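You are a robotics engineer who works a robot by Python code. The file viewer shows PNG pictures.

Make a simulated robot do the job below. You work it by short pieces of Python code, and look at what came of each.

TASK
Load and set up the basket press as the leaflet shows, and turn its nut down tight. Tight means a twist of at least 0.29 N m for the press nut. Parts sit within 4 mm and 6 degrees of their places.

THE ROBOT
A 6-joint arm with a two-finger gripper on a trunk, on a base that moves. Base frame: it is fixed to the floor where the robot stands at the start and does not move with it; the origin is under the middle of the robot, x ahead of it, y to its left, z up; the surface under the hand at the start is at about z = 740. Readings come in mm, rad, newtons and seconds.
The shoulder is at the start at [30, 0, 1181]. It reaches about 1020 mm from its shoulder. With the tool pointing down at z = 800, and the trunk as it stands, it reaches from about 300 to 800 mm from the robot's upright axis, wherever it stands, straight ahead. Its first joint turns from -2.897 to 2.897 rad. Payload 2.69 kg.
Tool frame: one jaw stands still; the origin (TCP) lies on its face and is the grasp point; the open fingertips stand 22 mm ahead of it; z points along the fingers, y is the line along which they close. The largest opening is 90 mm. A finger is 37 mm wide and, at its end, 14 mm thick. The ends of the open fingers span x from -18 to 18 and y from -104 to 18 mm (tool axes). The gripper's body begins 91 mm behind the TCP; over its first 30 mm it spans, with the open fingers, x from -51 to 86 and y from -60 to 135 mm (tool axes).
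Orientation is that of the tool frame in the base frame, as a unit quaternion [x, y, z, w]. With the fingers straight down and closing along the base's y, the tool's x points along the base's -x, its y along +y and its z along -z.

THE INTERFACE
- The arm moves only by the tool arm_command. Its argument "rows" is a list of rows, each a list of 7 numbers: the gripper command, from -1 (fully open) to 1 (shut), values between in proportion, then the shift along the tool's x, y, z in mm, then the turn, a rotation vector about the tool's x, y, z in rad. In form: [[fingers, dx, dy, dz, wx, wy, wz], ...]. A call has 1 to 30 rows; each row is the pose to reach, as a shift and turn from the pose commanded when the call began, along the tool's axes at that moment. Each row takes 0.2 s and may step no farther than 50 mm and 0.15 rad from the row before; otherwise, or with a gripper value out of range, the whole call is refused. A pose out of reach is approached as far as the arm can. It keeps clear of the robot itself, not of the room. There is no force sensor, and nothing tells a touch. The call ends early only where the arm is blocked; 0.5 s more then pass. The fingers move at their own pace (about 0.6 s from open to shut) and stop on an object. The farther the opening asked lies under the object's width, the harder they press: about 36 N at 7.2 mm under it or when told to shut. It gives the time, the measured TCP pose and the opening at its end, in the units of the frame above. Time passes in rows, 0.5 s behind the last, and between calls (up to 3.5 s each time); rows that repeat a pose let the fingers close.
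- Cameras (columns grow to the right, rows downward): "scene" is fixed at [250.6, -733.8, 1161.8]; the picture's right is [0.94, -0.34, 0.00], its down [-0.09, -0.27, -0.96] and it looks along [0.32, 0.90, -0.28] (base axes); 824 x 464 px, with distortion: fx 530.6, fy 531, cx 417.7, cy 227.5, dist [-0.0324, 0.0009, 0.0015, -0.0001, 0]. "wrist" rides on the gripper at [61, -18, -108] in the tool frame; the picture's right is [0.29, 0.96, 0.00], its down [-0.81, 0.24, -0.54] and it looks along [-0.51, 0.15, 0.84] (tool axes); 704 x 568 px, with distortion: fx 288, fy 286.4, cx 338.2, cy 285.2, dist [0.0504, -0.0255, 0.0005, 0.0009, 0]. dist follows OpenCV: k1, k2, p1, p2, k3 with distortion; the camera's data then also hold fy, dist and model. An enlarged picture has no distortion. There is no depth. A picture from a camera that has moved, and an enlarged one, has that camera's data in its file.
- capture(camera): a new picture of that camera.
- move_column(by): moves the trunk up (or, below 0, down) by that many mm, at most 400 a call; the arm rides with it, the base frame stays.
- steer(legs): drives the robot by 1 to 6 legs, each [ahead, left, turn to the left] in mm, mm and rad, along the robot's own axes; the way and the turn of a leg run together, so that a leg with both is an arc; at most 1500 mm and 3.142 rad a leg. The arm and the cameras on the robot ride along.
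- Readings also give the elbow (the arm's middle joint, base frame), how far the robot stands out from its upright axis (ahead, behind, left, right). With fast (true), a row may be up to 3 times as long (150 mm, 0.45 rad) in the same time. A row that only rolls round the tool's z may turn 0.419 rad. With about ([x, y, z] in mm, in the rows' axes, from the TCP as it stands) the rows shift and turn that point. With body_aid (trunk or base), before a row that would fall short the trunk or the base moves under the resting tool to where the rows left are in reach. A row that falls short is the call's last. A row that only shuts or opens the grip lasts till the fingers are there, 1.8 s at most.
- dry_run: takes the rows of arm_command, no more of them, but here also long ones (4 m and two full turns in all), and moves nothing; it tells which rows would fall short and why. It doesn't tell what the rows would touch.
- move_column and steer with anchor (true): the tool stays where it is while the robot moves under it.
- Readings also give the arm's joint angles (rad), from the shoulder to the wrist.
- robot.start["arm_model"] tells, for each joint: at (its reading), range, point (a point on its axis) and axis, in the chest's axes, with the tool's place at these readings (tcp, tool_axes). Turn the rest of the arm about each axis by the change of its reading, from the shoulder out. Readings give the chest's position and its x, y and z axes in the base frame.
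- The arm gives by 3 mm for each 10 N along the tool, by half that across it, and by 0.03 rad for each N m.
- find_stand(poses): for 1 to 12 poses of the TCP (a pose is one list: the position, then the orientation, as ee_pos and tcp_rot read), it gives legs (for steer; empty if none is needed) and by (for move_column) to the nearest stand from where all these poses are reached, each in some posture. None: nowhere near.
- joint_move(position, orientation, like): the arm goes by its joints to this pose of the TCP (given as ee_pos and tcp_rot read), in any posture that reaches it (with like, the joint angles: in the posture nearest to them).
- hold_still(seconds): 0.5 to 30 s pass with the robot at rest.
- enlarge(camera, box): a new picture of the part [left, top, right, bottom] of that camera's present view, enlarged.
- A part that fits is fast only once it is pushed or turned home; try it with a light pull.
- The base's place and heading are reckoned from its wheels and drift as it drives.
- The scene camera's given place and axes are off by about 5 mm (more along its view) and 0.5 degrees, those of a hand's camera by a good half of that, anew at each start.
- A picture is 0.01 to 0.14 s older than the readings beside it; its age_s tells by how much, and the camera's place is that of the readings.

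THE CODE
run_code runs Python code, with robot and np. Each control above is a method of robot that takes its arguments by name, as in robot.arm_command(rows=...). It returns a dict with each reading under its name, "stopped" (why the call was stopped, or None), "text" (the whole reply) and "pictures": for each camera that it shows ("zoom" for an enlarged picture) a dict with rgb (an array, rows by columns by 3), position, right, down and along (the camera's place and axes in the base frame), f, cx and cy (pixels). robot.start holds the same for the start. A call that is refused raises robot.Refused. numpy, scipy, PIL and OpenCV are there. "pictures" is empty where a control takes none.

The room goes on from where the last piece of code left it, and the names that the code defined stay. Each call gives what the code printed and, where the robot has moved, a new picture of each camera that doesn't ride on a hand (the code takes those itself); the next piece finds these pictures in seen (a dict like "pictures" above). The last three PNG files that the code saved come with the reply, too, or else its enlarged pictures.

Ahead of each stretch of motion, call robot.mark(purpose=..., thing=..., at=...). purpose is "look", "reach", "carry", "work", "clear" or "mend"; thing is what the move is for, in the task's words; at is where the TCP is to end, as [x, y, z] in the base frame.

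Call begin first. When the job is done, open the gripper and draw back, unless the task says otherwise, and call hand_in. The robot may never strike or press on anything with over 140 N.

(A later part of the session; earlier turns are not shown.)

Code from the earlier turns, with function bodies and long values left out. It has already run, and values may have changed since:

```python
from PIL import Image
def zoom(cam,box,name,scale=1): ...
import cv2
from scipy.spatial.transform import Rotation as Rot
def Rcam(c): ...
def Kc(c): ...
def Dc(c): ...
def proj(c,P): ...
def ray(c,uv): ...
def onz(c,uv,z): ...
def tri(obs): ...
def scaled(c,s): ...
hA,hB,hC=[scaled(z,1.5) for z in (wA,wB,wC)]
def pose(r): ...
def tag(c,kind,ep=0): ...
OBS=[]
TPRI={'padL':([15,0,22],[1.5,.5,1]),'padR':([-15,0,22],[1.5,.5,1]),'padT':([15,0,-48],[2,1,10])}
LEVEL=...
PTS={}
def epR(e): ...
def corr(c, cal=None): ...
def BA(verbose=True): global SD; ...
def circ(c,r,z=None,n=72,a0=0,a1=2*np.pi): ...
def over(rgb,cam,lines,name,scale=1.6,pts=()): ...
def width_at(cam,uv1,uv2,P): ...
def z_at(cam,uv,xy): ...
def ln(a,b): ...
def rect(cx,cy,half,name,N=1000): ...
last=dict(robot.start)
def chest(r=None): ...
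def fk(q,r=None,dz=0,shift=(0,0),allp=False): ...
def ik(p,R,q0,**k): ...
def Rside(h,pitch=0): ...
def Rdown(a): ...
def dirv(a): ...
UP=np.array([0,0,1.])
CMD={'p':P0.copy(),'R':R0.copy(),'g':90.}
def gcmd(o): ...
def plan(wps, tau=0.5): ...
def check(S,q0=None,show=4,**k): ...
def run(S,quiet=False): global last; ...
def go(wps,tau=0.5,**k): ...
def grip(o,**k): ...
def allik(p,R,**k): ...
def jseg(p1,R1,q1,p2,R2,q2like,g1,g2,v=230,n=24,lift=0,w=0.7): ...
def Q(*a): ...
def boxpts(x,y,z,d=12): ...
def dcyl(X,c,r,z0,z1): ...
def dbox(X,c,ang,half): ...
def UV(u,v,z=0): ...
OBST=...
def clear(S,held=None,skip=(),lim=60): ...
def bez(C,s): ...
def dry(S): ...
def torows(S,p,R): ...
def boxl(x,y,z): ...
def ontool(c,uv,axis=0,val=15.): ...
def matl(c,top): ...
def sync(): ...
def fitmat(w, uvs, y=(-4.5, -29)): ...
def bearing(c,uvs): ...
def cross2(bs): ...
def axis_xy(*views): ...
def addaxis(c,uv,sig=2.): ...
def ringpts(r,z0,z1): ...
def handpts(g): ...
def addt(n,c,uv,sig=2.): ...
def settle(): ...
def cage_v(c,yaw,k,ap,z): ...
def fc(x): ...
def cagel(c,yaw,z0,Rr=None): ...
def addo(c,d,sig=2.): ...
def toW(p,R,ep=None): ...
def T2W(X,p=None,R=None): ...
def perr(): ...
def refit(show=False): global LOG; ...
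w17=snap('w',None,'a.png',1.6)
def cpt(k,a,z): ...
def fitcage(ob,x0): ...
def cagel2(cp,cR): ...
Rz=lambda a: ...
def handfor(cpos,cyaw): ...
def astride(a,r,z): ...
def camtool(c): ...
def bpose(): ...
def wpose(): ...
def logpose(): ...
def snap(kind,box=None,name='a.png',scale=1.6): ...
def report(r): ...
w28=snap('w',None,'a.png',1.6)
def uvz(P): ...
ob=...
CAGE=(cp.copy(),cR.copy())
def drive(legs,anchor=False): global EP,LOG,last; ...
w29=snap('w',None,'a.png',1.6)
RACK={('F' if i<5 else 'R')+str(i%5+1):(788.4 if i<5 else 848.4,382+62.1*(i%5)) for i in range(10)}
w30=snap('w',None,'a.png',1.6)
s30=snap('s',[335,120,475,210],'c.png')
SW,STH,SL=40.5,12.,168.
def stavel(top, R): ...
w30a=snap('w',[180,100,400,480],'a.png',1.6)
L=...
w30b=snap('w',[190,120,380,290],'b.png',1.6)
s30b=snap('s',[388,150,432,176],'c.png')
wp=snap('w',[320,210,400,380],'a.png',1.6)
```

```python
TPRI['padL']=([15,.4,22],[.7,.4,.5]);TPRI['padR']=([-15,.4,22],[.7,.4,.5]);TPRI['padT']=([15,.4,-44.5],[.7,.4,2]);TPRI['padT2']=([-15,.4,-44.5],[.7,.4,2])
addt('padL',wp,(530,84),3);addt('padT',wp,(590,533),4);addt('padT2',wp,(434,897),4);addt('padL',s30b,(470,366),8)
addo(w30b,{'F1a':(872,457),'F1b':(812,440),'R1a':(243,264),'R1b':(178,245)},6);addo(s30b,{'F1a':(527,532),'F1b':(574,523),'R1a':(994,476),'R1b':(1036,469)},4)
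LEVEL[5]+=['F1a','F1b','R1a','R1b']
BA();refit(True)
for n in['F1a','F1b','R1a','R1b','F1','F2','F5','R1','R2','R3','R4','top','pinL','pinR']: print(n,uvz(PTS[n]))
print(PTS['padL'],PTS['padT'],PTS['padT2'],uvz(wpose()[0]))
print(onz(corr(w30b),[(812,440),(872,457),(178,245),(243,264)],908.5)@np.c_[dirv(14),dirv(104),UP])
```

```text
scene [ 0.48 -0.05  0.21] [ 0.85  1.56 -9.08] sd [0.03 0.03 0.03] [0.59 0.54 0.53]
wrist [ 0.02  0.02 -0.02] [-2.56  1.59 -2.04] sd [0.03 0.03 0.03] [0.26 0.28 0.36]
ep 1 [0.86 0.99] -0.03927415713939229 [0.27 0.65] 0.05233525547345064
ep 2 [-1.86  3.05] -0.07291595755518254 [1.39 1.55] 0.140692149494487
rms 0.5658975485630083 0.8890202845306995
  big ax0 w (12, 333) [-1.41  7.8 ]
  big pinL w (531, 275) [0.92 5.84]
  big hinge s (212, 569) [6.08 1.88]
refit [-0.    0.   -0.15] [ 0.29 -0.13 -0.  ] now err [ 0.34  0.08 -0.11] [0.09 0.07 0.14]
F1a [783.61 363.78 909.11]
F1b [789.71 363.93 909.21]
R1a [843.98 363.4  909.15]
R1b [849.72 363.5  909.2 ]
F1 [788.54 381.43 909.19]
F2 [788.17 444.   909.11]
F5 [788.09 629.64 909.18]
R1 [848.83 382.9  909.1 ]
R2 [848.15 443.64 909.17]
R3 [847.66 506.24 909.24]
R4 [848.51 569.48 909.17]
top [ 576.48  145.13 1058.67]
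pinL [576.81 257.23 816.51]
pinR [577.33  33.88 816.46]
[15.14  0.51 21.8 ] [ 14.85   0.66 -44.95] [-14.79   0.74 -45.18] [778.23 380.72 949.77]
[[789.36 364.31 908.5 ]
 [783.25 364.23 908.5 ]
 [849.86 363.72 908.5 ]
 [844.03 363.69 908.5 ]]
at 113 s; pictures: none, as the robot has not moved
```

```python
obC=ob+[(w29,0,'lug',0,(532,273)),(w29,4,'i','t',(70,55)),(w29,5,'i','t',(47,189)),(w29,1,'i','t',(430,174)),(w29,2,'i','t',(328,30)),(w29,0,'i','t',(447,307))]
cp,cR=fitcage(obC,CAGE);CAGE=(cp,cR);CY=np.degrees(np.arctan2(cR[1,0],cR[0,0]));print(cp,cR[:,2],CY)
CC=np.r_[cp[:2]+cR[:2,2]*65,0];CTOP=928.7;RS=83.1
RACK={('F' if i<5 else 'R')+str(i%5+1):(786.8 if i<5 else 847.0,381.2+62.1*(i%5)) for i in range(10)}
PLACED=[];SL=169.;GZ=901.
def slot(k): a=CY+18+36*k;return a,CC+dirv(a)*RS
OBST['placed']=lambda X:min([99]+[dbox(X,slot(k)[1]+UP*884,slot(k)[0],[6,20.3,85]) for k in PLACED])
def pickpose(name,ya,off,z): u,v=RACK[name];return UV(u,v,z)+dirv(ya)*(6+off)
def pick_tail(name,ya):
    R=Rdown(ya);return [(pickpose(name,ya,4.5,GZ+6),R,24,90),(pickpose(name,ya,0.5,GZ),R,22,30)]
def close_on(o=15):
    p,R=CMD['p'],CMD['R'];return [(p,R,0)]*2
helds=boxpts((-20,20),(-12,0),(-8,161),12)
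def carry_stave(name,ya,k,zt=None):
    a,c=slot(k);a=ya+((a-ya+180)%360-180)
    p0=CMD['p'].copy();ph=c+dirv(a)*6+UP*(CTOP+12+SL-8);top=max(ph[2],(985 if PLACED else 950)+SL-8)
    # pass outside the spindle
    mid=(p0+ph)/2;side=c+dirv(a)*60
    C=[p0+UP*70,p0+UP*(top-p0[2]+25),np.r_[(p0[:2]*.3+side[:2]*.7),top+25],np.r_[ph[:2],top+20],ph]
    W=[(p0+UP*70,None,0,150)]+[(bez(C,s),Rdown(ya+(a-ya)*np.clip((s-.12)/.7,0,1)),0,220) for s in np.linspace(0,1,25)[1:]]
    return plan(W,0.45)
robot.mark(purpose='reach',thing='stave 1',at=list(map(float,pickpose('F1',194,0,GZ))))
S=plan(pick_tail('F1',194),0.35);r=run(S);settle()
r=run([(CMD['p'],CMD['R'],0)]*2)
del RACK['F1']
S=carry_stave('F1',194,1);check(S,show=4);clear(S,helds)
w31=snap('w',[230,120,420,330],'a.png',1.6)
```

```text
[[ 1.7  1.6  0.4 -0.6 -1.5 -1.6  1.6  0.8 -1.2  1.4  1.4 -1.  -0.4  4.   3.1  3.2  0.1 -4.5 -1.6  0.7 -0.6  1.3]
 [ 0.4 -0.9 -0.6 -0.4 -0.8  0.5  2.6  1.7 -1.8  0.8 -0.7 -6.1 -8.4 -2.8  3.5 -4.7  2.4  2.4 -1.5  2.1 10.5 -0.4]]
[523.43 279.17 799.2 ] [-0. -0.  1.] 104.22686288408279
t 114.8 pos [665.27 559.46 901.27] err [0.36 0.81 0.27] rot err deg [-0.25 -0.   -0.13] grip 21.9 q [-0.23  0.93  1.47 -0.01  0.74 -1.59] stopped None
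t 116.2 pos [665.42 559.36 901.17] err [0.35 0.55 0.13] rot err deg [-0.34  0.11 -0.06] grip 10.7 q [-0.23  0.93  1.47 -0.01  0.74 -1.58] stopped None
0 [665. 559. 908.] [-0.23  0.93  1.46 -0.    0.75 -1.59] err 0.0 elbow [ 388.  495. 1393.] wrist [ 665.  559. 1146.]
4 [ 651.  547. 1030.] [-0.22  0.71  1.51  0.    0.92 -1.59] err 0.0 elbow [ 336.  479. 1463.] wrist [ 651.  547. 1268.]
8 [ 555.  456. 1113.] [-0.08  0.37  1.84  0.    0.93 -1.48] err 0.0 elbow [ 233.  431. 1544.] wrist [ 555.  456. 1351.]
12 [ 454.  334. 1117.] [ 0.2   0.17  2.13  0.    0.84 -1.44] err 0.0 elbow [ 155.  396. 1574.] wrist [ 454.  334. 1355.]
14 [ 441.  312. 1102.] [ 0.26  0.18  2.17  0.    0.8  -1.45] err 0.0 elbow [ 156.  389. 1573.] wrist [ 441.  312. 1340.]
rows 15 worst 0.0 max joint step 0.09
{'spindle': (58.9, 14), 'table': (5.0, 0), 'rack': (-14.8, 0), 'stack': (38.4, 14), 'cage': (11.7, 14)}
at 116 s; pictures: scene, a.png
```

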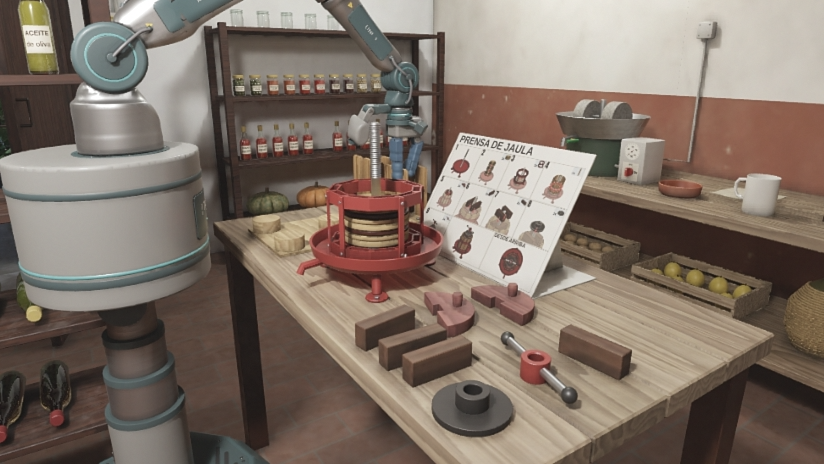

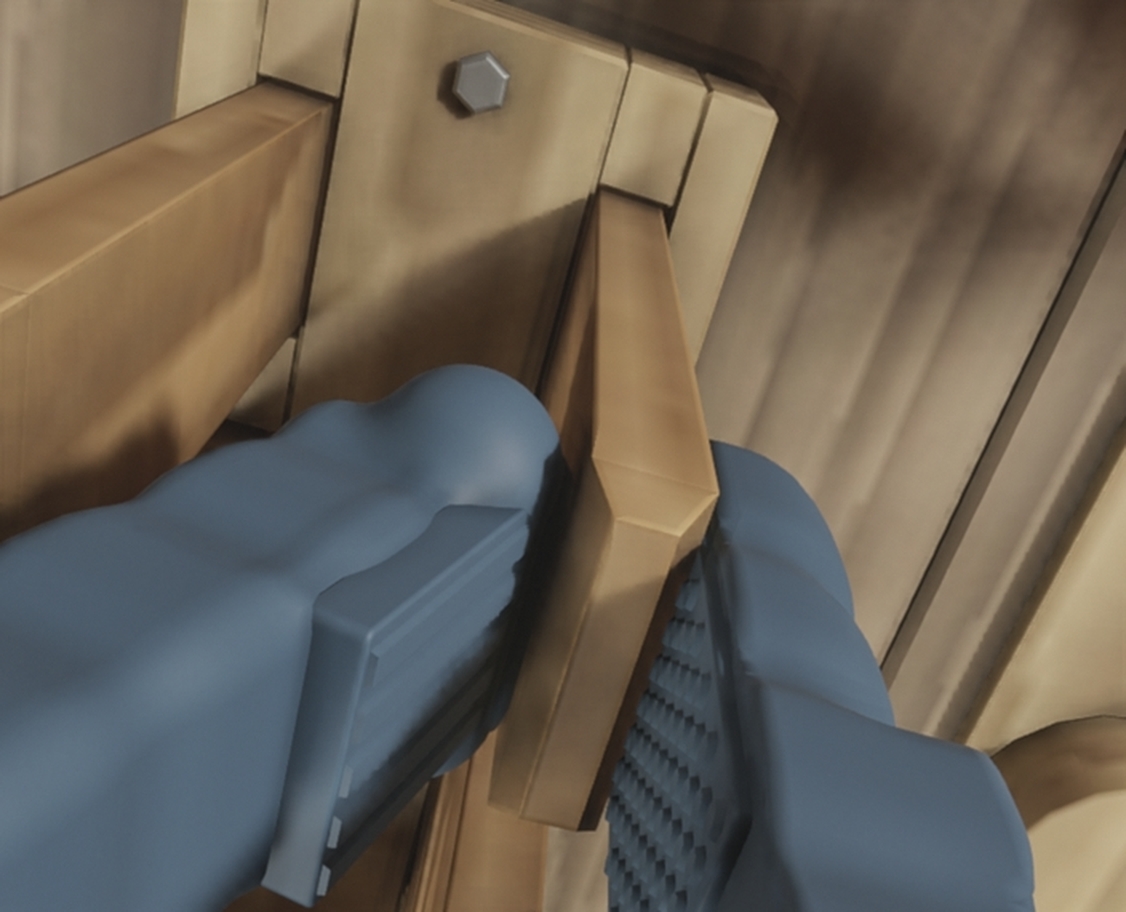

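```python
print(ontool(w31,[(613,518),(680,534),(522,818),(594,831)],2,-8.1))
robot.mark(purpose='carry',thing='stave 1',at=list(map(float,slot(1)[1]+dirv(slot(1)[0])*6+UP*960)))
r=run(S);settle()
w32=snap('w',[270,140,410,300],'a.png',1.6)
s32=snap('s',[280,90,440,200],'c.png')
```

```text
[[ 17.61  -8.66  -8.1 ]
 [ 17.85  -2.55  -8.1 ]
 [-16.62  -8.18  -8.1 ]
 [-16.11  -0.69  -8.1 ]]
t 120.4 pos [ 440.45  313.43 1100.67] err [-0.23  1.49 -1.03] rot err deg [-0.02  0.06  0.07] grip 10.7 q [ 0.26  0.18  2.17  0.    0.79 -1.45] stopped None
at 120 s; pictures: scene, a.png, c.png
```

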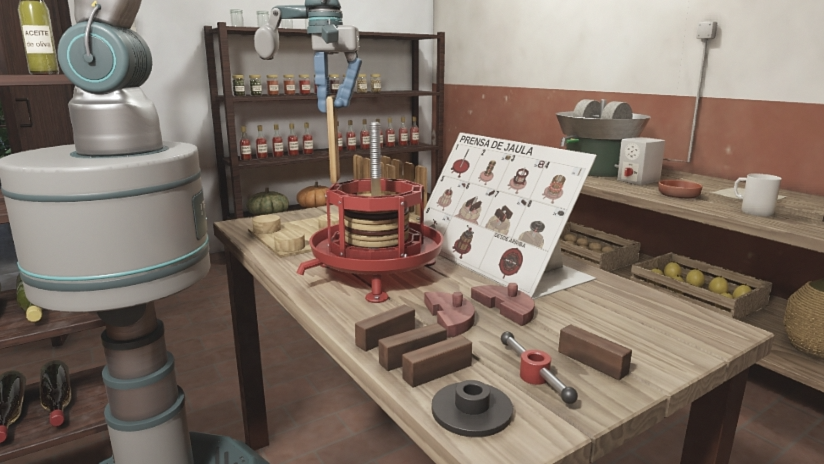

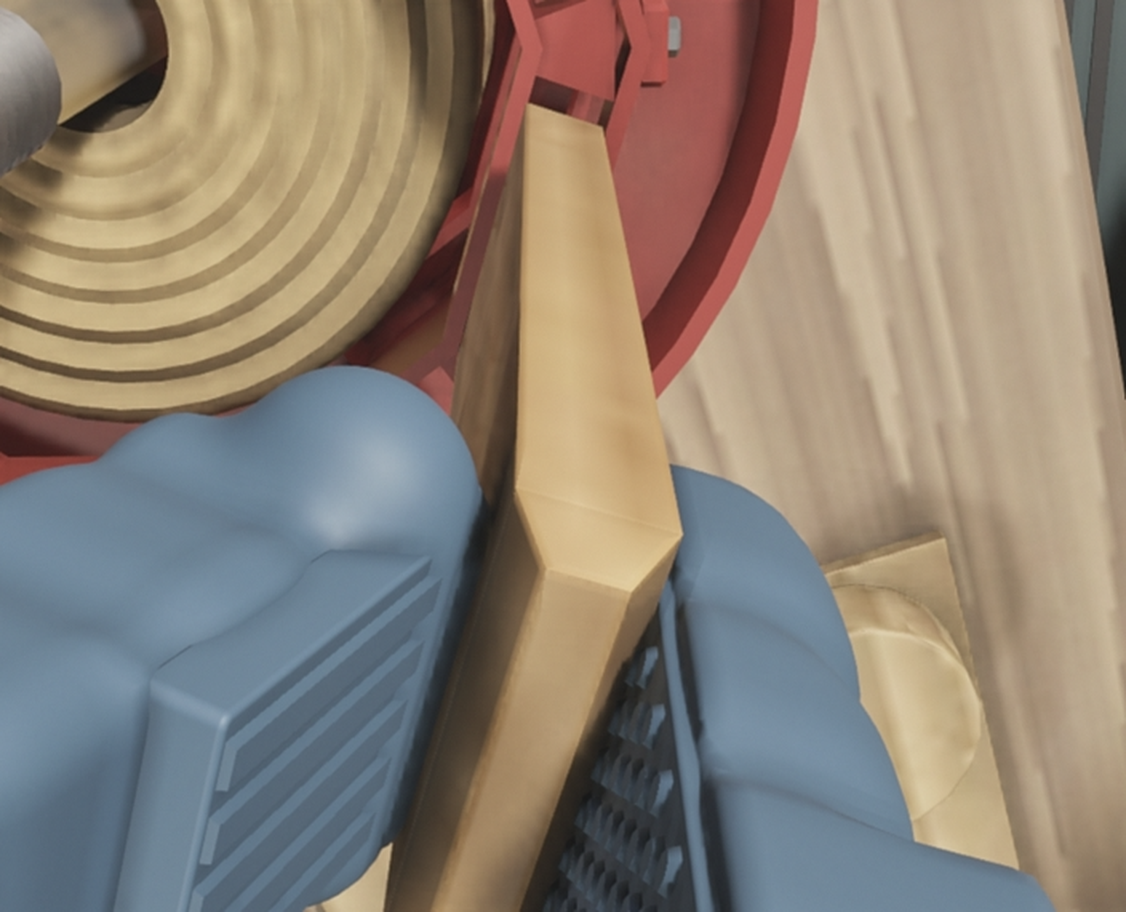

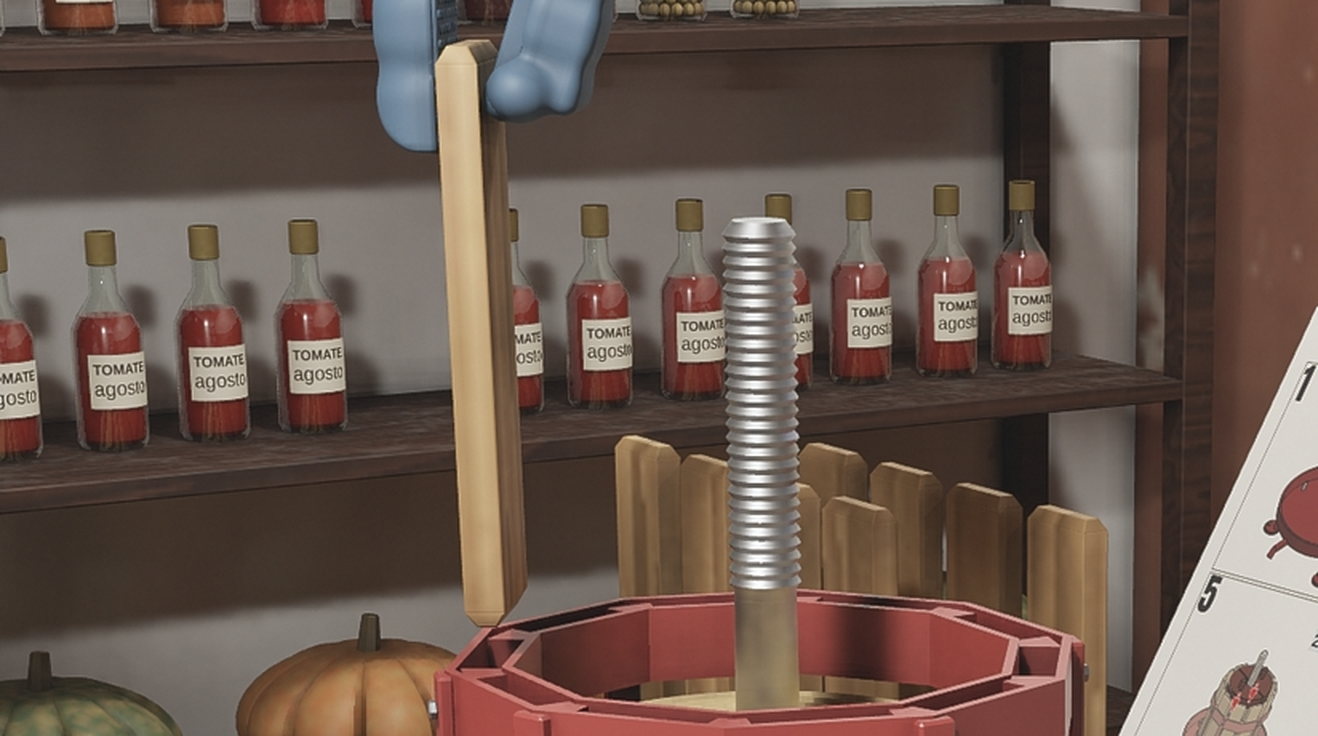

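```python
print(ontool(s32,[(437,65),(478,65),(464,612),(505,612),(447,46),(474,627),(497,627)],0,20.9))
print('top shoulder',ontool(w32,[(516,491),(683,537)],2,-3.1))
for zz in(154,156,158): print(zz,ontool(w32,[(527,104),(603,127)],2,zz))
p,R=wpose()
print('slot end',(onz(corr(w32),[(534,78),(611,101)],CTOP)-p)@R, 'model slot centre',R.T@(slot(1)[1]+UP*CTOP-p))
print('inner/outer vertex',(onz(corr(w32),[(522,50),(646,45)],CTOP)-p)@R,[(R.T@(cp+cR@cpt(2,a,'t')-p)) for a in'io'])
```

```text
[[ 20.9   -1.32  -2.95]
 [ 20.9  -13.14  -3.03]
 [ 20.9   -2.2  156.56]
 [ 20.9  -14.56 156.41]
 [ 20.9   -4.44  -8.26]
 [ 20.9   -5.02 161.1 ]
 [ 20.9  -11.96 161.02]]
top shoulder [[ 20.36 -11.48  -3.1 ]
 [ 20.48   0.56  -3.1 ]]
154 [[ 20.29 -12.9  154.  ]
 [ 20.49  -1.1  154.  ]]
156 [[ 19.98 -12.84 156.  ]
 [ 20.19  -0.95 156.  ]]
158 [[ 19.68 -12.78 158.  ]
 [ 19.89  -0.8  158.  ]]
slot end [[ 21.52 -12.36 171.98]
 [ 21.81   0.29 171.99]] model slot centre [  1.18  -6.9  171.97]
inner/outer vertex [[ 24.85 -15.29 171.98]
 [ 31.09   3.06 172.  ]] [array([ 25.34, -16.57, 171.87]), array([ 31.55,   2.64, 171.89])]
at 120 s; pictures: none, as the robot has not moved
```

```python
SL=169.3
def insert(k,foot,slotc,top=(0,-5.5),zf=161.1):
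    # foot, slotc: xy in the tool frame
    p,R=wpose();a,c=slot(k)
    ax=np.array([foot[0]-top[0],foot[1]-top[1],159.6]);ax/=np.linalg.norm(ax);axw=(Rot.from_matrix([R,CMD['R']]).mean().as_matrix())@ax
    rv=np.cross(axw,[0,0,-1.]);G=Rot.from_rotvec(rv).as_matrix()
    ft=np.array([foot[0],foot[1],zf]);fw=CMD['p']+CMD['R']@ft
    d=R@np.array([slotc[0]-foot[0],slotc[1]-foot[1],0]);d[2]=0
    R2=G@CMD['R'];f2=fw+d;hp=lambda z:np.r_[f2[:2],z]-R2@ft
    print('shift',d,'tilt fix',np.degrees(rv))
    return plan([(hp(fw[2]-5),R2,0,20,0.1),(hp(CTOP-12),R2,0,50),(hp(832),R2,0,120),(hp(815),R2,0,60),(hp(798.2),R2,0,60)],0.35)
S=insert(1,(-0.2,-6.9),(0.5,-6.05),(0.15,-5.45));r=run(S)
w33=snap('w',[270,140,410,300],'a.png',1.6)
s33=snap('s',[300,150,455,275],'c.png')
```

```text
shift [-1.05 -0.34  0.  ] tilt fix [0.09 0.51 0.  ]
t 123.1 pos [440.09 313.36 961.23] err [-0.86  1.62  1.88] rot err deg [-0.03 -0.6   0.04] grip 10.7 q [ 0.26  0.46  2.26  0.    0.42 -1.46] stopped None
at 123 s; pictures: scene, a.png, c.png
```

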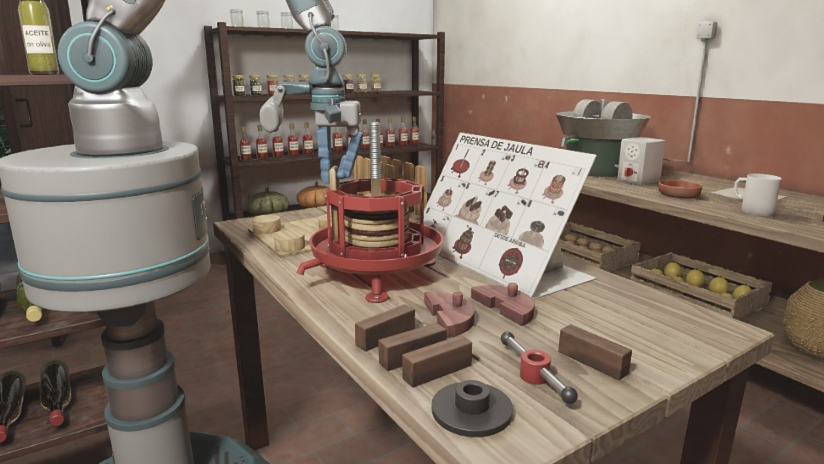

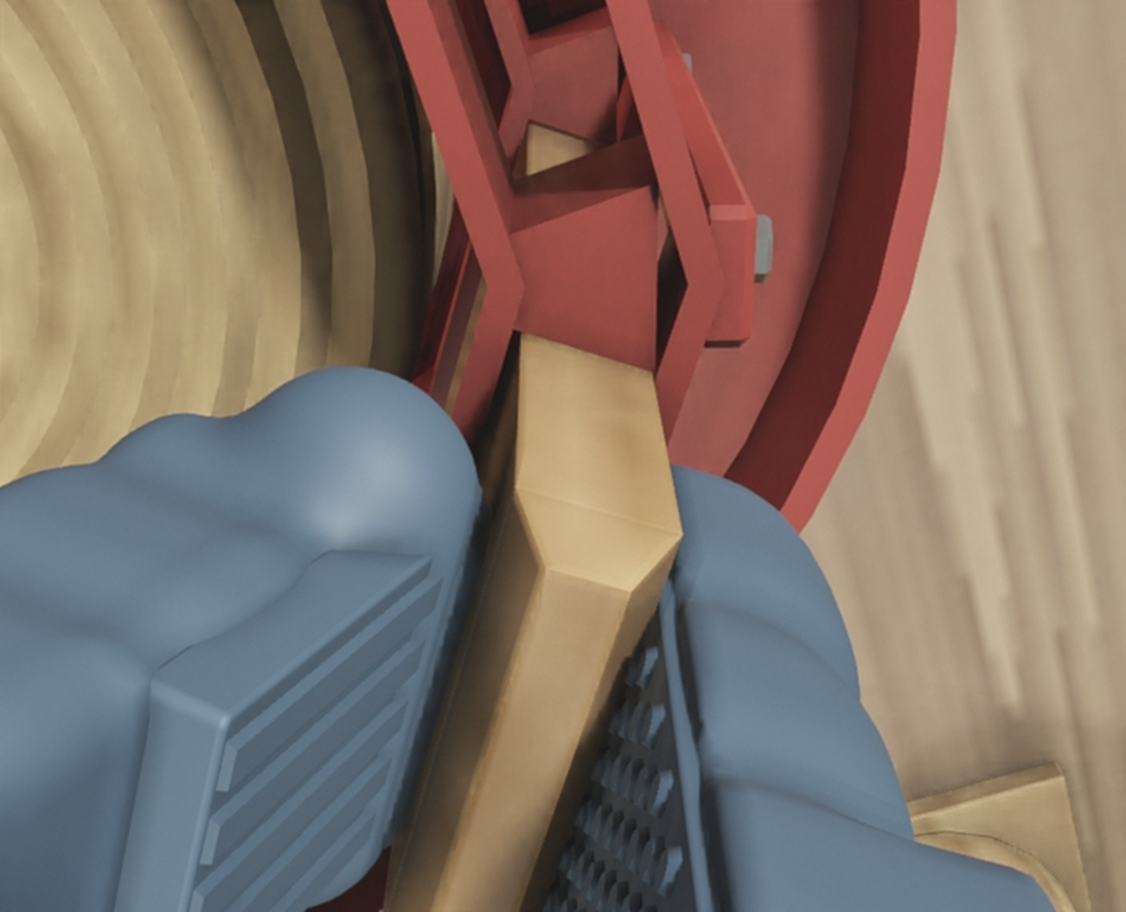

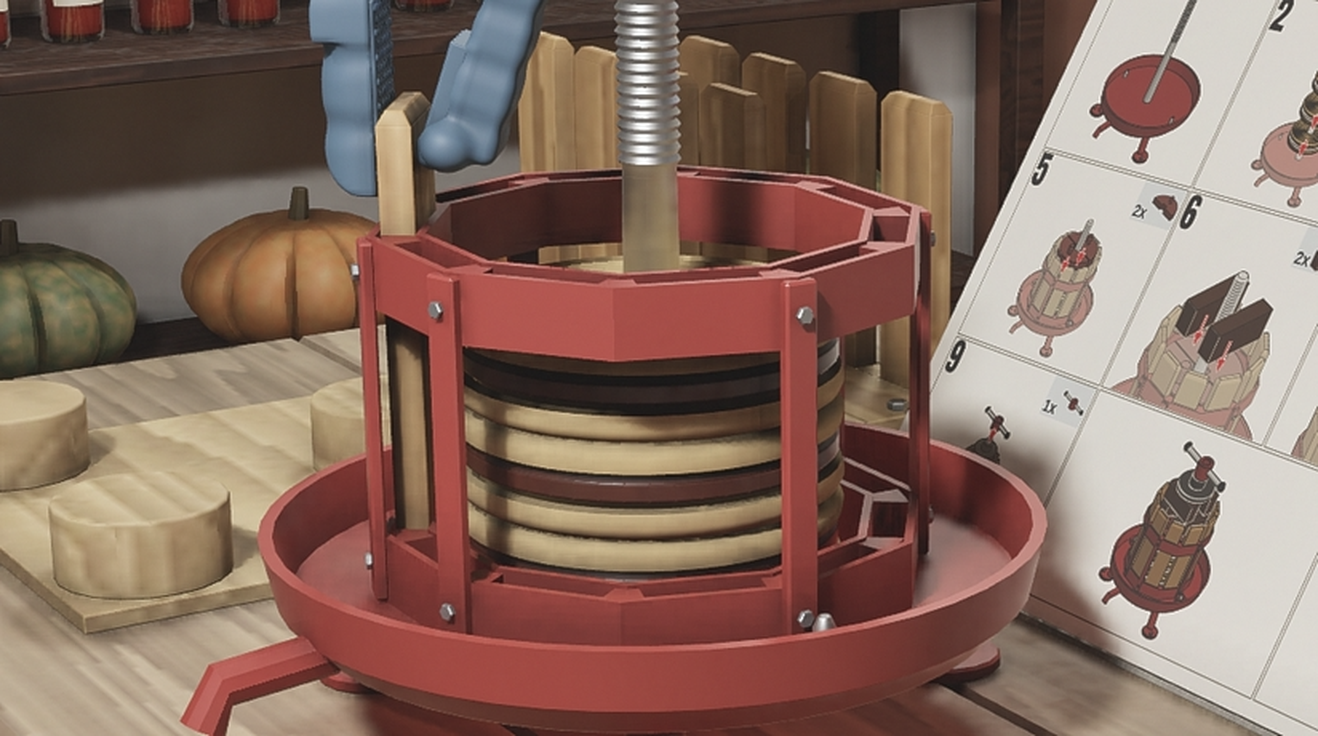

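```python
def yawof(R): return np.degrees(np.arctan2(R[1,1],R[0,1]))
NST=[1]
def release_and_fetch(k,name,ya,dyaw=None,via=None,do=True):
    a,c=slot(k);p0=CMD['p'].copy();R0_=CMD['R'].copy();y0=yawof(R0_)
    if dyaw is None: dyaw=(ya-y0+180)%360-180
    hov=pickpose(name,ya,4.5,945);p1=p0+dirv(a)*4+UP*48
    via=via if via is not None else p1+dirv(a)*15+UP*50
    C=[p1,via,np.r_[(np.array(via)[:2]+hov[:2])/2,1075],hov+UP*100,hov]
    W=[(p0+dirv(a)*3+UP*3,None,22,30),(p1,None,22,150)]+[(bez(C,s),Rdown(y0+dyaw*np.clip((s-.03)/.82,0,1)),24,230) for s in np.linspace(0,1,25)[1:]]+pick_tail(name,ya)
    g=CMD['g'];CMD['g']=22;S=[(p0,R0_,22)]+plan(W,0.4);CMD['g']=g
    if k not in PLACED: PLACED.append(k)
    check(S,show=0);clear(S[3:-4],lim=40)
    if not do: return S
    robot.mark(purpose='clear',thing='stave %d'%NST[0],at=list(map(float,p1)))
    run(S[:1],quiet=True);NST[0]+=1
    robot.mark(purpose='reach',thing='stave %d'%NST[0],at=list(map(float,pickpose(name,ya,0,GZ))))
    run(S[1:]);settle();run([(CMD['p'],CMD['R'],0)])
    assert 9<last['grip_width']<13
    del RACK[name]
def carry(ya,k,via=None,dyaw=None,do=True):
    a,c=slot(k)
    if dyaw is None: dyaw=(a-ya+180)%360-180
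    p0=CMD['p'].copy();ph=c+dirv(a)*6+UP*(CTOP+12+SL-8);top=988+SL-8
    side=c+dirv(a)*60 if via is None else np.array(via)
    C=[p0+UP*70,np.r_[p0[:2],top+35],np.r_[(p0[:2]*.3+side[:2]*.7),top+30],np.r_[ph[:2],top+25],np.r_[ph[:2],top-8]]
    W=[(p0+UP*70,None,0,150)]+[(bez(C,s),Rdown(ya+dyaw*np.clip((s-.12)/.75,0,1)),0,220) for s in np.linspace(0,1,25)[1:]]+[(ph,None,0,130)]
    S=plan(W,0.4);check(S,show=0);clear(S[3:],helds,lim=40)
    if not do: return S
    robot.mark(purpose='carry',thing='stave %d'%NST[0],at=list(map(float,c+dirv(a)*6+UP*960)))
    run(S);settle()
    global wa,wb,sa
    wa=snap('w',[305,135,375,191],'a.png',1.6);wb=snap('w',[270,140,410,300],'b.png',1.2);sa=snap('s',[290,90,460,200],'c.png',1.3)
release_and_fetch(1,'F2',194)
carry(194,2)
```

```text
rows 19 worst 0.0 max joint step 0.1
{'spindle': (13.2, 0), 'rack': (10.5, 11), 'placed': (8.5, 0)}
t 128.9 pos [649.07 620.32 901.31] err [-0.81  1.42  0.31] rot err deg [ 0.12 -0.07 -0.04] grip 21.7 q [-0.33  0.93  1.47  0.    0.74 -1.5 ] stopped None
t 129.4 pos [648.42 619.03 901.86] err [-1.29 -0.23  0.71] rot err deg [ 0.02 -0.05 -0.08] grip 10.7 q [-0.33  0.93  1.47  0.    0.74 -1.49] stopped None
rows 19 worst 0.0 max joint step 0.09
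{'spindle': (39.1, 10), 'rack': (23.9, 0), 'stack': (38.9, 15), 'cage': (12.0, 15), 'placed': (8.7, 13)}
t 134.3 pos [ 434.73  258.72 1100.85] err [-2.32  1.74 -1.15] rot err deg [-0.24 -0.12 -0.34] grip 10.7 q [ 0.39  0.2   2.13 -0.01  0.8  -2.2 ] stopped None
at 134 s; pictures: scene, a.png, b.png, c.png
```

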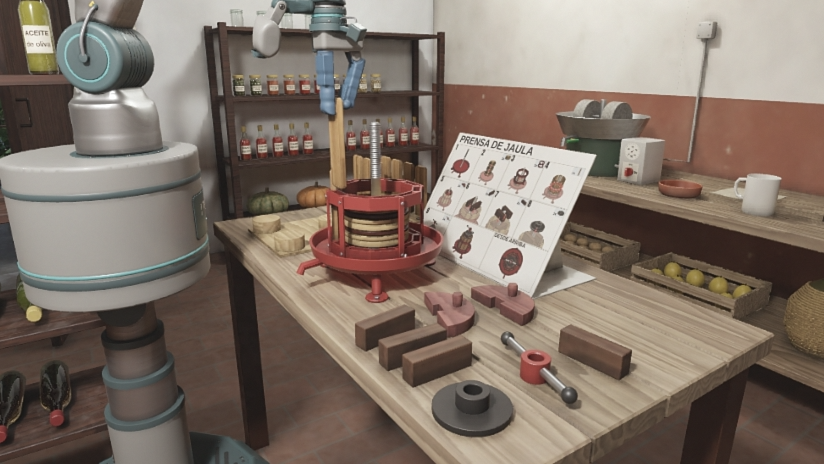

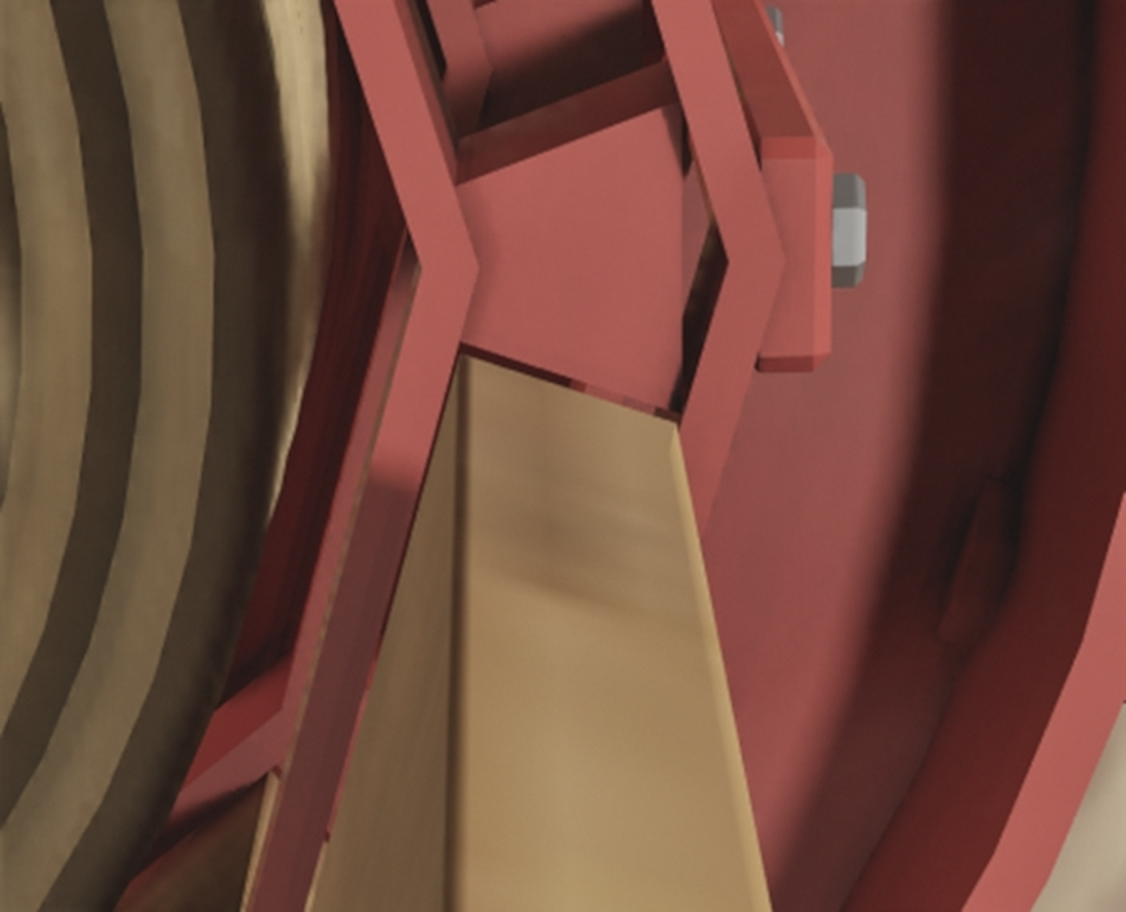

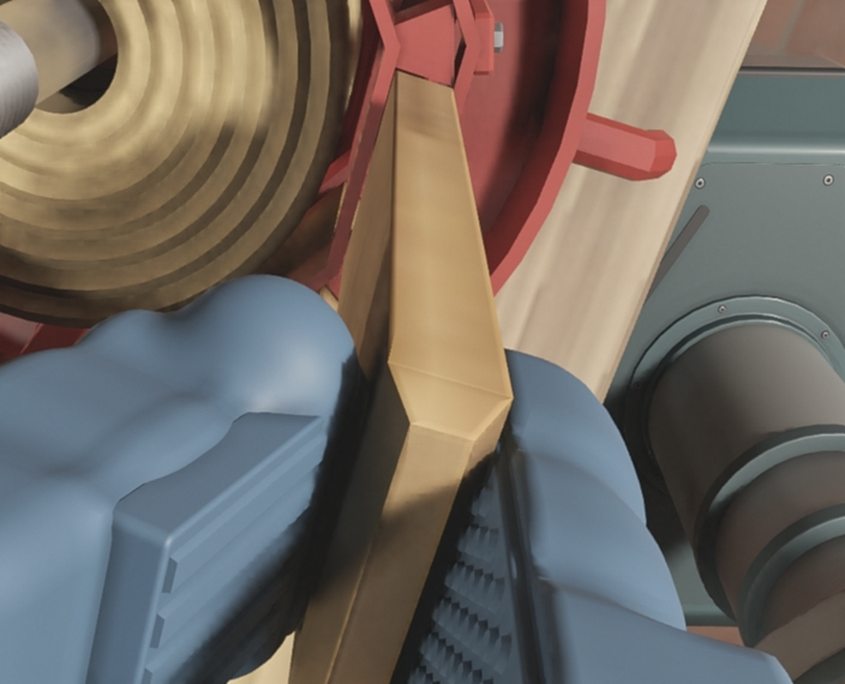

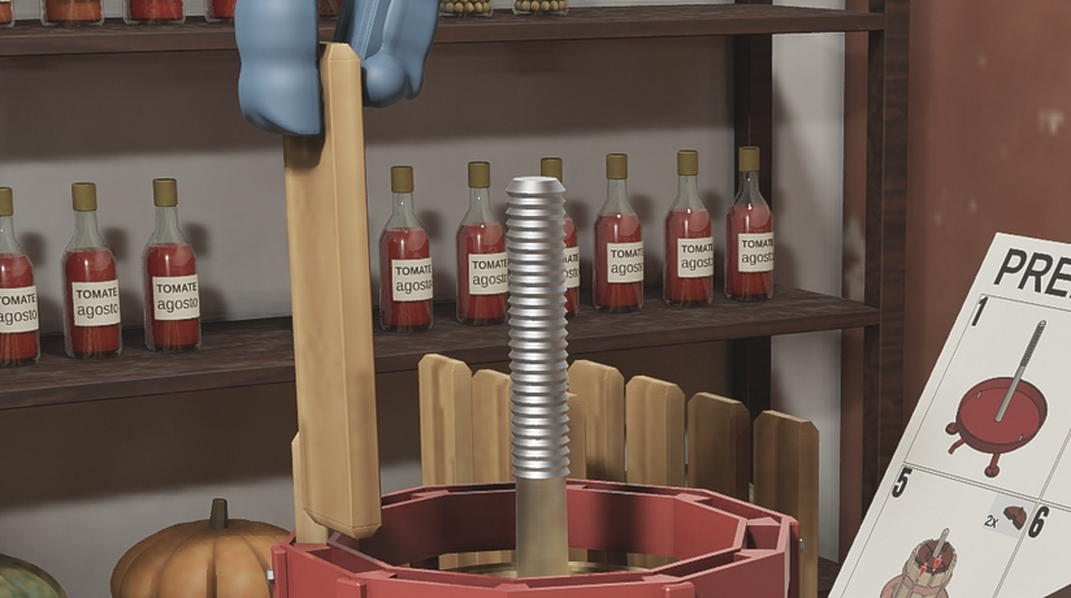

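```python
def measure(k,foot,vin,vout,top):
    p,R=wpose();f=ontool(wa,foot,2,156.4);t=ontool(wb,top,2,-3.1)
    v=(onz(corr(wa),[vin,vout],CTOP)-p)@R
    sc_=((v[0,:2]-[23.9,-9.6])+(v[1,:2]-[30.1,9.6]))/2
    fo=f[:,:2].mean(0)-[20.25,0];to=t[:,:2].mean(0)-[20.25,0]
    print('foot',fo,'top',to,'slot',sc_,'model',(R.T@(slot(k)[1]+UP*CTOP-p))[:2],'v',v[0,:2]-[23.9,-9.6],v[1,:2]-[30.1,9.6])
    return fo,sc_,to
def seat(k,*m):
    fo,sc_,to=measure(k,*m);assert np.abs(fo-sc_).max()<6
    r=run(insert(k,fo,sc_,to))
    w=snap('w',[270,140,410,300],None,1.2)
    a=cv2.cvtColor(wb['img'][370:470,400:500],cv2.COLOR_RGB2GRAY);b=cv2.cvtColor(w['img'][340:500,370:530],cv2.COLOR_RGB2GRAY)
    m=cv2.matchTemplate(b,a,cv2.TM_CCOEFF_NORMED);_,mx,_,loc=cv2.minMaxLoc(m);sh=np.array(loc)-30
    z=wpose()[0][2];print('slip px',sh,round(mx,2),'z',z)
    if not(z<963.5 and np.abs(sh).max()<=5):
        Image.fromarray(w['img']).save('a.png');snap('s',[300,150,455,275],'c.png');raise RuntimeError('look')
seat(2,[(460,352),(678,424)],(421,266),(783,262),[(388,362),(512,399)])
release_and_fetch(2,'F3',194,do=False);
```

```text
foot [ 1.06 -7.19] top [ 0.63 -5.55] slot [-1.39 -6.51] model [ 1.41 -7.68] v [-1.27 -6.51] [-1.5  -6.52]
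shift [-1.25  2.21  0.  ] tilt fix [0.14 0.69 0.  ]
t 137.1 pos [436.4  259.65 961.52] err [-0.73  0.3   2.15] rot err deg [-0.12 -0.17 -0.25] grip 10.7 q [ 0.38  0.49  2.21 -0.01  0.45 -2.19] stopped None
slip px [-1  0] 0.99 z 961.5154399380485
rows 21 worst 0.0 max joint step 0.1
{'spindle': (9.7, 1), 'rack': (9.0, 13), 'placed': (6.6, 0)}
at 137 s; pictures: scene, 251_zoom.png
```

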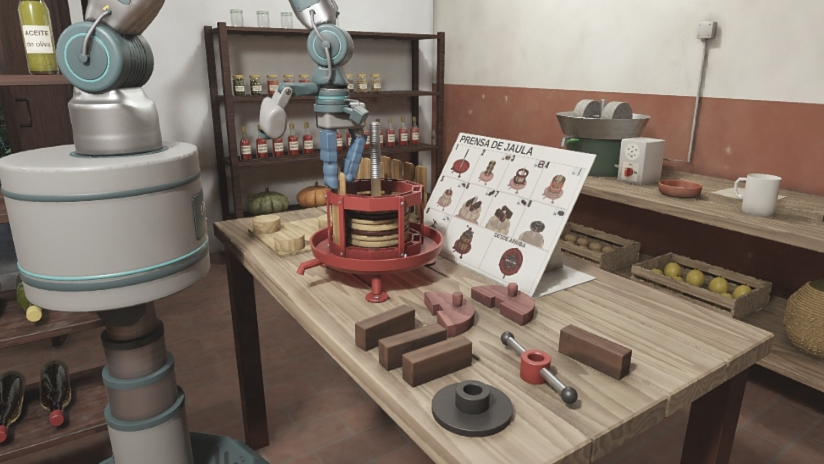

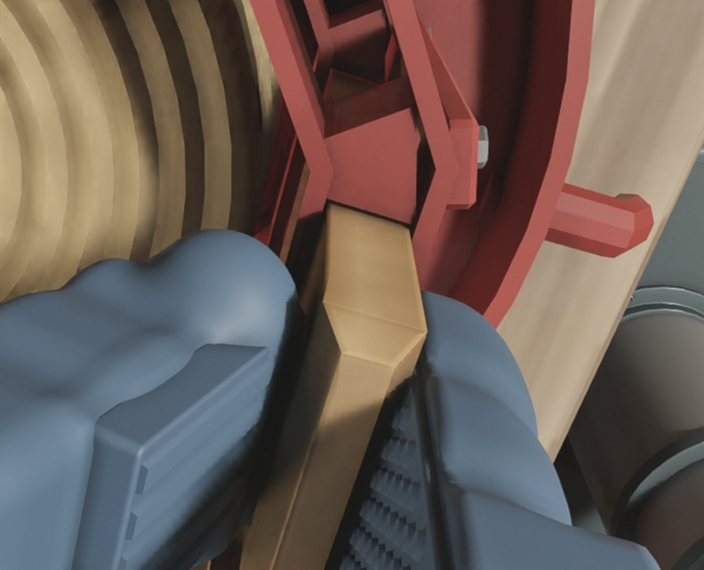

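```python
def mind(S,key,held=None):
    return min(OBST[key](p+(handpts(g) if held is None else np.r_[handpts(g),held])@R.T) for p,R,g in S)
def dense(S):
    o=[]
    for a,b in zip(S[:-1],S[1:]):
        for s in(0,.33,.67): o.append((a[0]+(b[0]-a[0])*s,a[1] if s<.5 else b[1],a[2]))
    return o+[S[-1]]
def release_and_fetch(k,name,ya,dyaw=None):
    a,c=slot(k);p0=CMD['p'].copy();R0_=CMD['R'].copy();y0=yawof(R0_)
    if dyaw is None: dyaw=(ya-y0+180)%360-180
    if k not in PLACED: PLACED.append(k)
    hov=pickpose(name,ya,4.5,945);p1=p0+dirv(a)*5+UP*48
    for up in(50,80,110,140,170,200,240):
        via=p1+dirv(a)*25+UP*up
        C=[p1,via,np.r_[(via[:2]+hov[:2])/2,1030+up*.7],hov+UP*100,hov]
        W=[(p0+dirv(a)*3+UP*3,None,22,30),(p1,None,22,150)]+[(bez(C,s),Rdown(y0+dyaw*np.clip((s-.03)/.82,0,1)),24,230) for s in np.linspace(0,1,25)[1:]]+pick_tail(name,ya)
        g=CMD['g'];CMD['g']=22;S=[(p0,R0_,22)]+plan(W,0.4);CMD['g']=g
        D=[x for x in dense(S) if x[0][2]>1020 or np.linalg.norm(x[0][:2]-p0[:2])>15]
        if mind(D,'spindle')>17: break
    else: raise RuntimeError('no path')
    print('up',up);q=check(S,show=0);clear(dense(S[3:-4]),lim=40);assert abs(q[6])<2.95
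    robot.mark(purpose='clear',thing='stave %d'%NST[0],at=list(map(float,p1)))
    run(S[:1],quiet=True);NST[0]+=1
    robot.mark(purpose='reach',thing='stave %d'%NST[0],at=list(map(float,pickpose(name,ya,0,GZ))))
    run(S[1:]);settle();run([(CMD['p'],CMD['R'],0)])
    assert 9<last['grip_width']<13
    del RACK[name]
def carry(ya,k,dyaw=None):
    a,c=slot(k)
    if dyaw is None: dyaw=(a-ya+180)%360-180
    p0=CMD['p'].copy();ph=c+dirv(a)*6+UP*(CTOP+12+SL-8);top=990+SL-8
    t=np.cross(UP,dirv(a));t=t*np.sign(t@(p0-c))
    for off in(0,30,60,90,120,150,180):
        side=ph+dirv(a)*off*.4+t*off
        C=[p0+UP*70,np.r_[p0[:2],top+35],np.r_[(p0[:2]*.3+side[:2]*.7),top+30],np.r_[ph[:2]*.5+side[:2]*.5,top+25],np.r_[ph[:2],top]]
        W=[(p0+UP*70,None,0,150)]+[(bez(C,s),Rdown(ya+dyaw*np.clip((s-.12)/.75,0,1)),0,220) for s in np.linspace(0,1,25)[1:]]+[(ph,None,0,130)]
        S=plan(W,0.4)
        if mind(dense(S),'spindle',helds)>28: break
    else: raise RuntimeError('no path')
    print('off',off);q=check(S,show=0);clear(dense(S[3:]),helds,lim=40);assert abs(q[6])<2.97
    robot.mark(purpose='carry',thing='stave %d'%NST[0],at=list(map(float,c+dirv(a)*6+UP*960)))
    run(S);settle()
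    global wa,wb,sa
    wa=snap('w',[305,135,375,191],'a.png',1.6);wb=snap('w',[270,140,410,300],'b.png',1.2)
release_and_fetch(2,'F3',194)
carry(194,3)
```

```text
up 140
rows 22 worst 0.0 max joint step 0.1
{'spindle': (15.1, 0), 'rack': (11.3, 42), 'placed': (11.1, 0)}
t 143.3 pos [635.08 681.17 900.3 ] err [ 0.22  2.01 -0.7 ] rot err deg [-0.4  -0.17 -0.09] grip 21.9 q [-0.42  0.95  1.43 -0.01  0.76 -1.39] stopped None
t 144.2 pos [635.01 680.77 900.04] err [ 0.07  1.4  -0.75] rot err deg [-0.1  -0.15 -0.02] grip 10.7 q [-0.42  0.95  1.43 -0.    0.76 -1.4 ] stopped None
off 90
rows 21 worst 0.0 max joint step 0.16
{'spindle': (33.2, 35), 'rack': (24.8, 0), 'stack': (39.0, 51), 'cage': (12.0, 51), 'placed': (8.3, 44)}
t 149.5 pos [ 466.27  210.86 1101.08] err [-0.15  0.46 -0.92] rot err deg [ 0.05 -0.1  -0.15] grip 10.7 q [ 0.46  0.3   1.99  0.    0.85 -2.91] stopped None
at 150 s; pictures: scene, a.png, b.png
```

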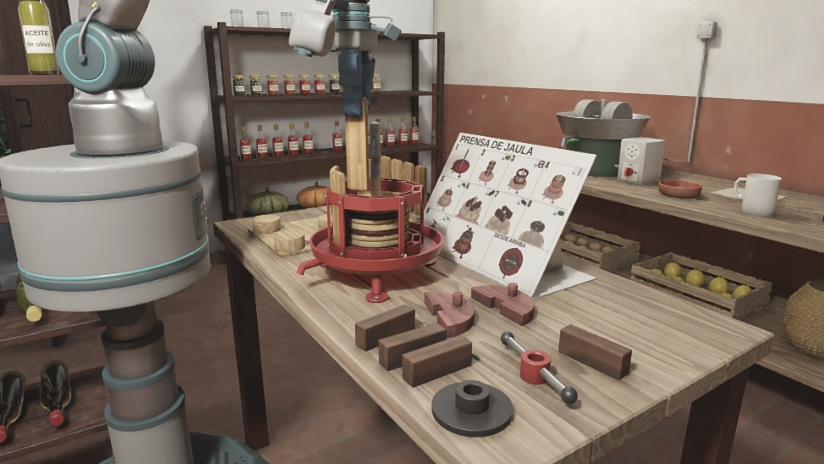

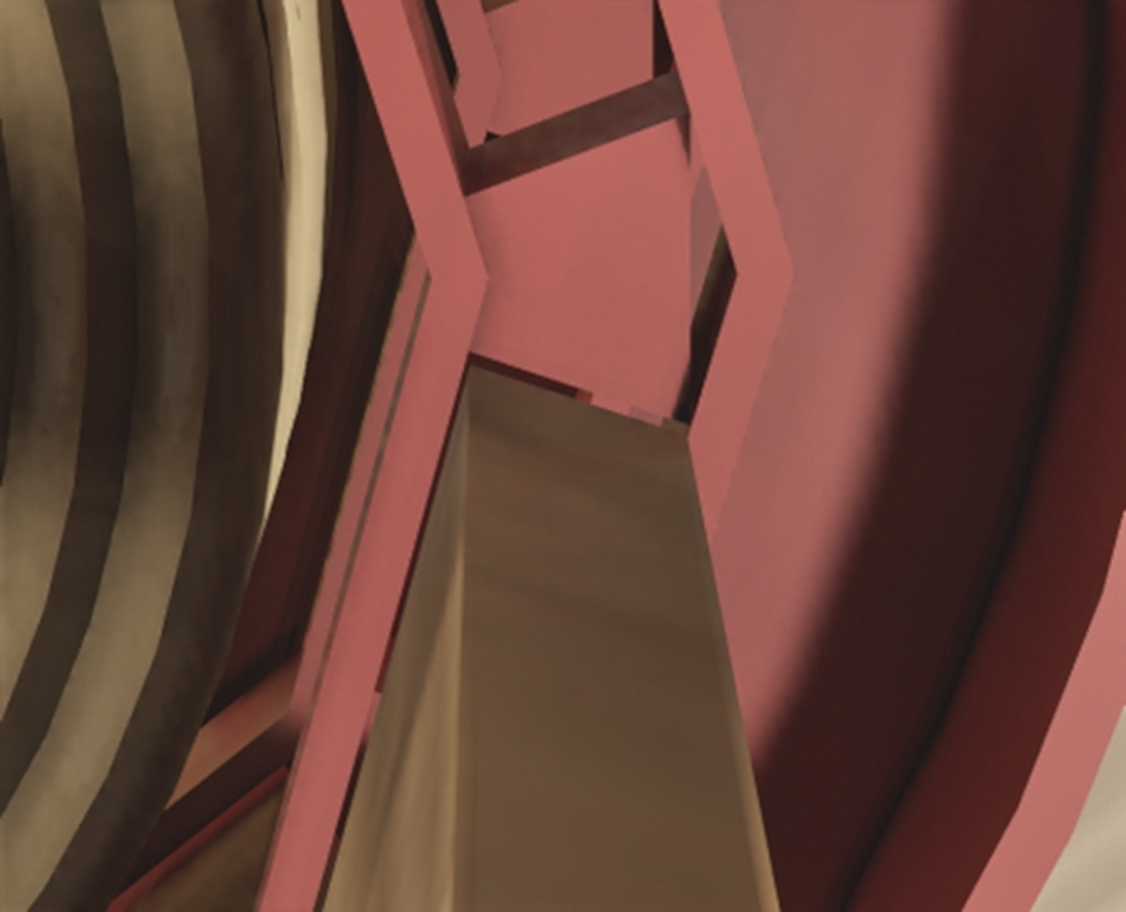

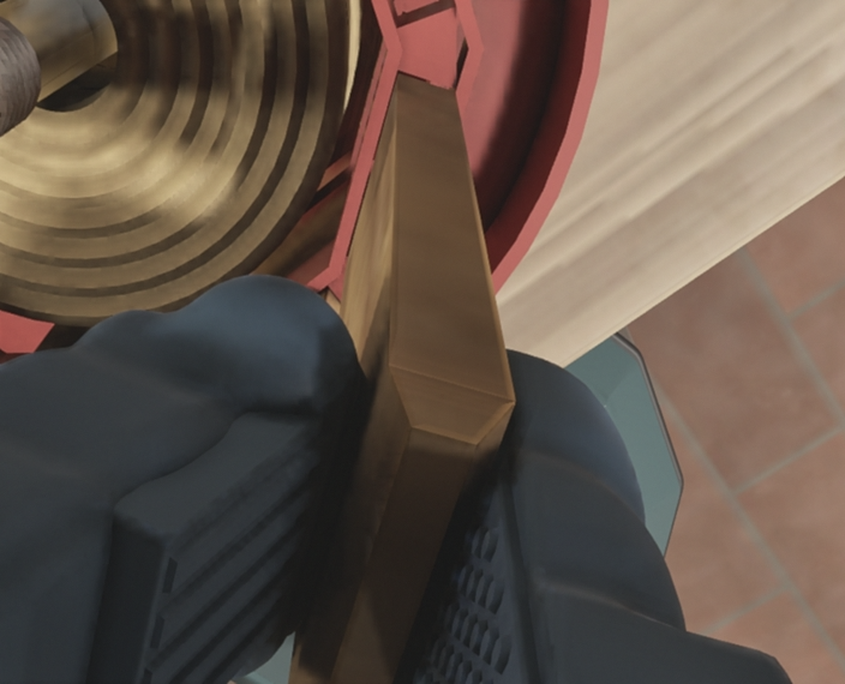

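```python
seat(3,[(467,366),(688,432)],(430,275),(793,274),[(390,365),(515,402)])
release_and_fetch(3,'F4',194)
carry(194,0)
```

```text
foot [ 0.67 -6.61] top [ 0.42 -5.24] slot [-1.76 -5.84] model [ 0.26 -5.43] v [-1.59 -5.9 ] [-1.93 -5.78]
shift [-2.36  0.98  0.  ] tilt fix [-0.35  0.44  0.  ]
t 152.2 pos [464.35 212.06 960.16] err [-0.81 -0.4   0.8 ] rot err deg [ 0.05 -0.31 -0.09] grip 10.7 q [ 0.45  0.55  2.08 -0.01  0.51 -2.9 ] stopped None
slip px [-1  0] 0.95 z 960.158231942384
up 200
rows 25 worst 0.0 max joint step 0.14
{'spindle': (14.6, 0), 'rack': (9.1, 51), 'placed': (9.5, 0)}
t 159.1 pos [618.97 739.28 899.62] err [-0.86 -0.13 -1.38] rot err deg [-0.18  0.15 -0.06] grip 22.6 q [-0.52  0.98  1.37 -0.    0.79 -1.3 ] stopped None
t 159.9 pos [618.89 739.69 899.81] err [-0.79  0.35 -0.87] rot err deg [-0.25  0.14 -0.06] grip 10.9 q [-0.52  0.98  1.37 -0.    0.8  -1.3 ] stopped None
off 0
rows 20 worst 0.0 max joint step 0.08
{'rack': (24.7, 0), 'stack': (38.5, 48), 'cage': (12.0, 48), 'placed': (9.3, 42)}
t 164.9 pos [ 476.85  354.93 1103.06] err [0.95 0.68 1.06] rot err deg [-0.05  0.05  0.1 ] grip 10.9 q [ 0.14  0.23  2.09  0.    0.82 -0.71] stopped None
at 165 s; pictures: scene, a.png, b.png
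```

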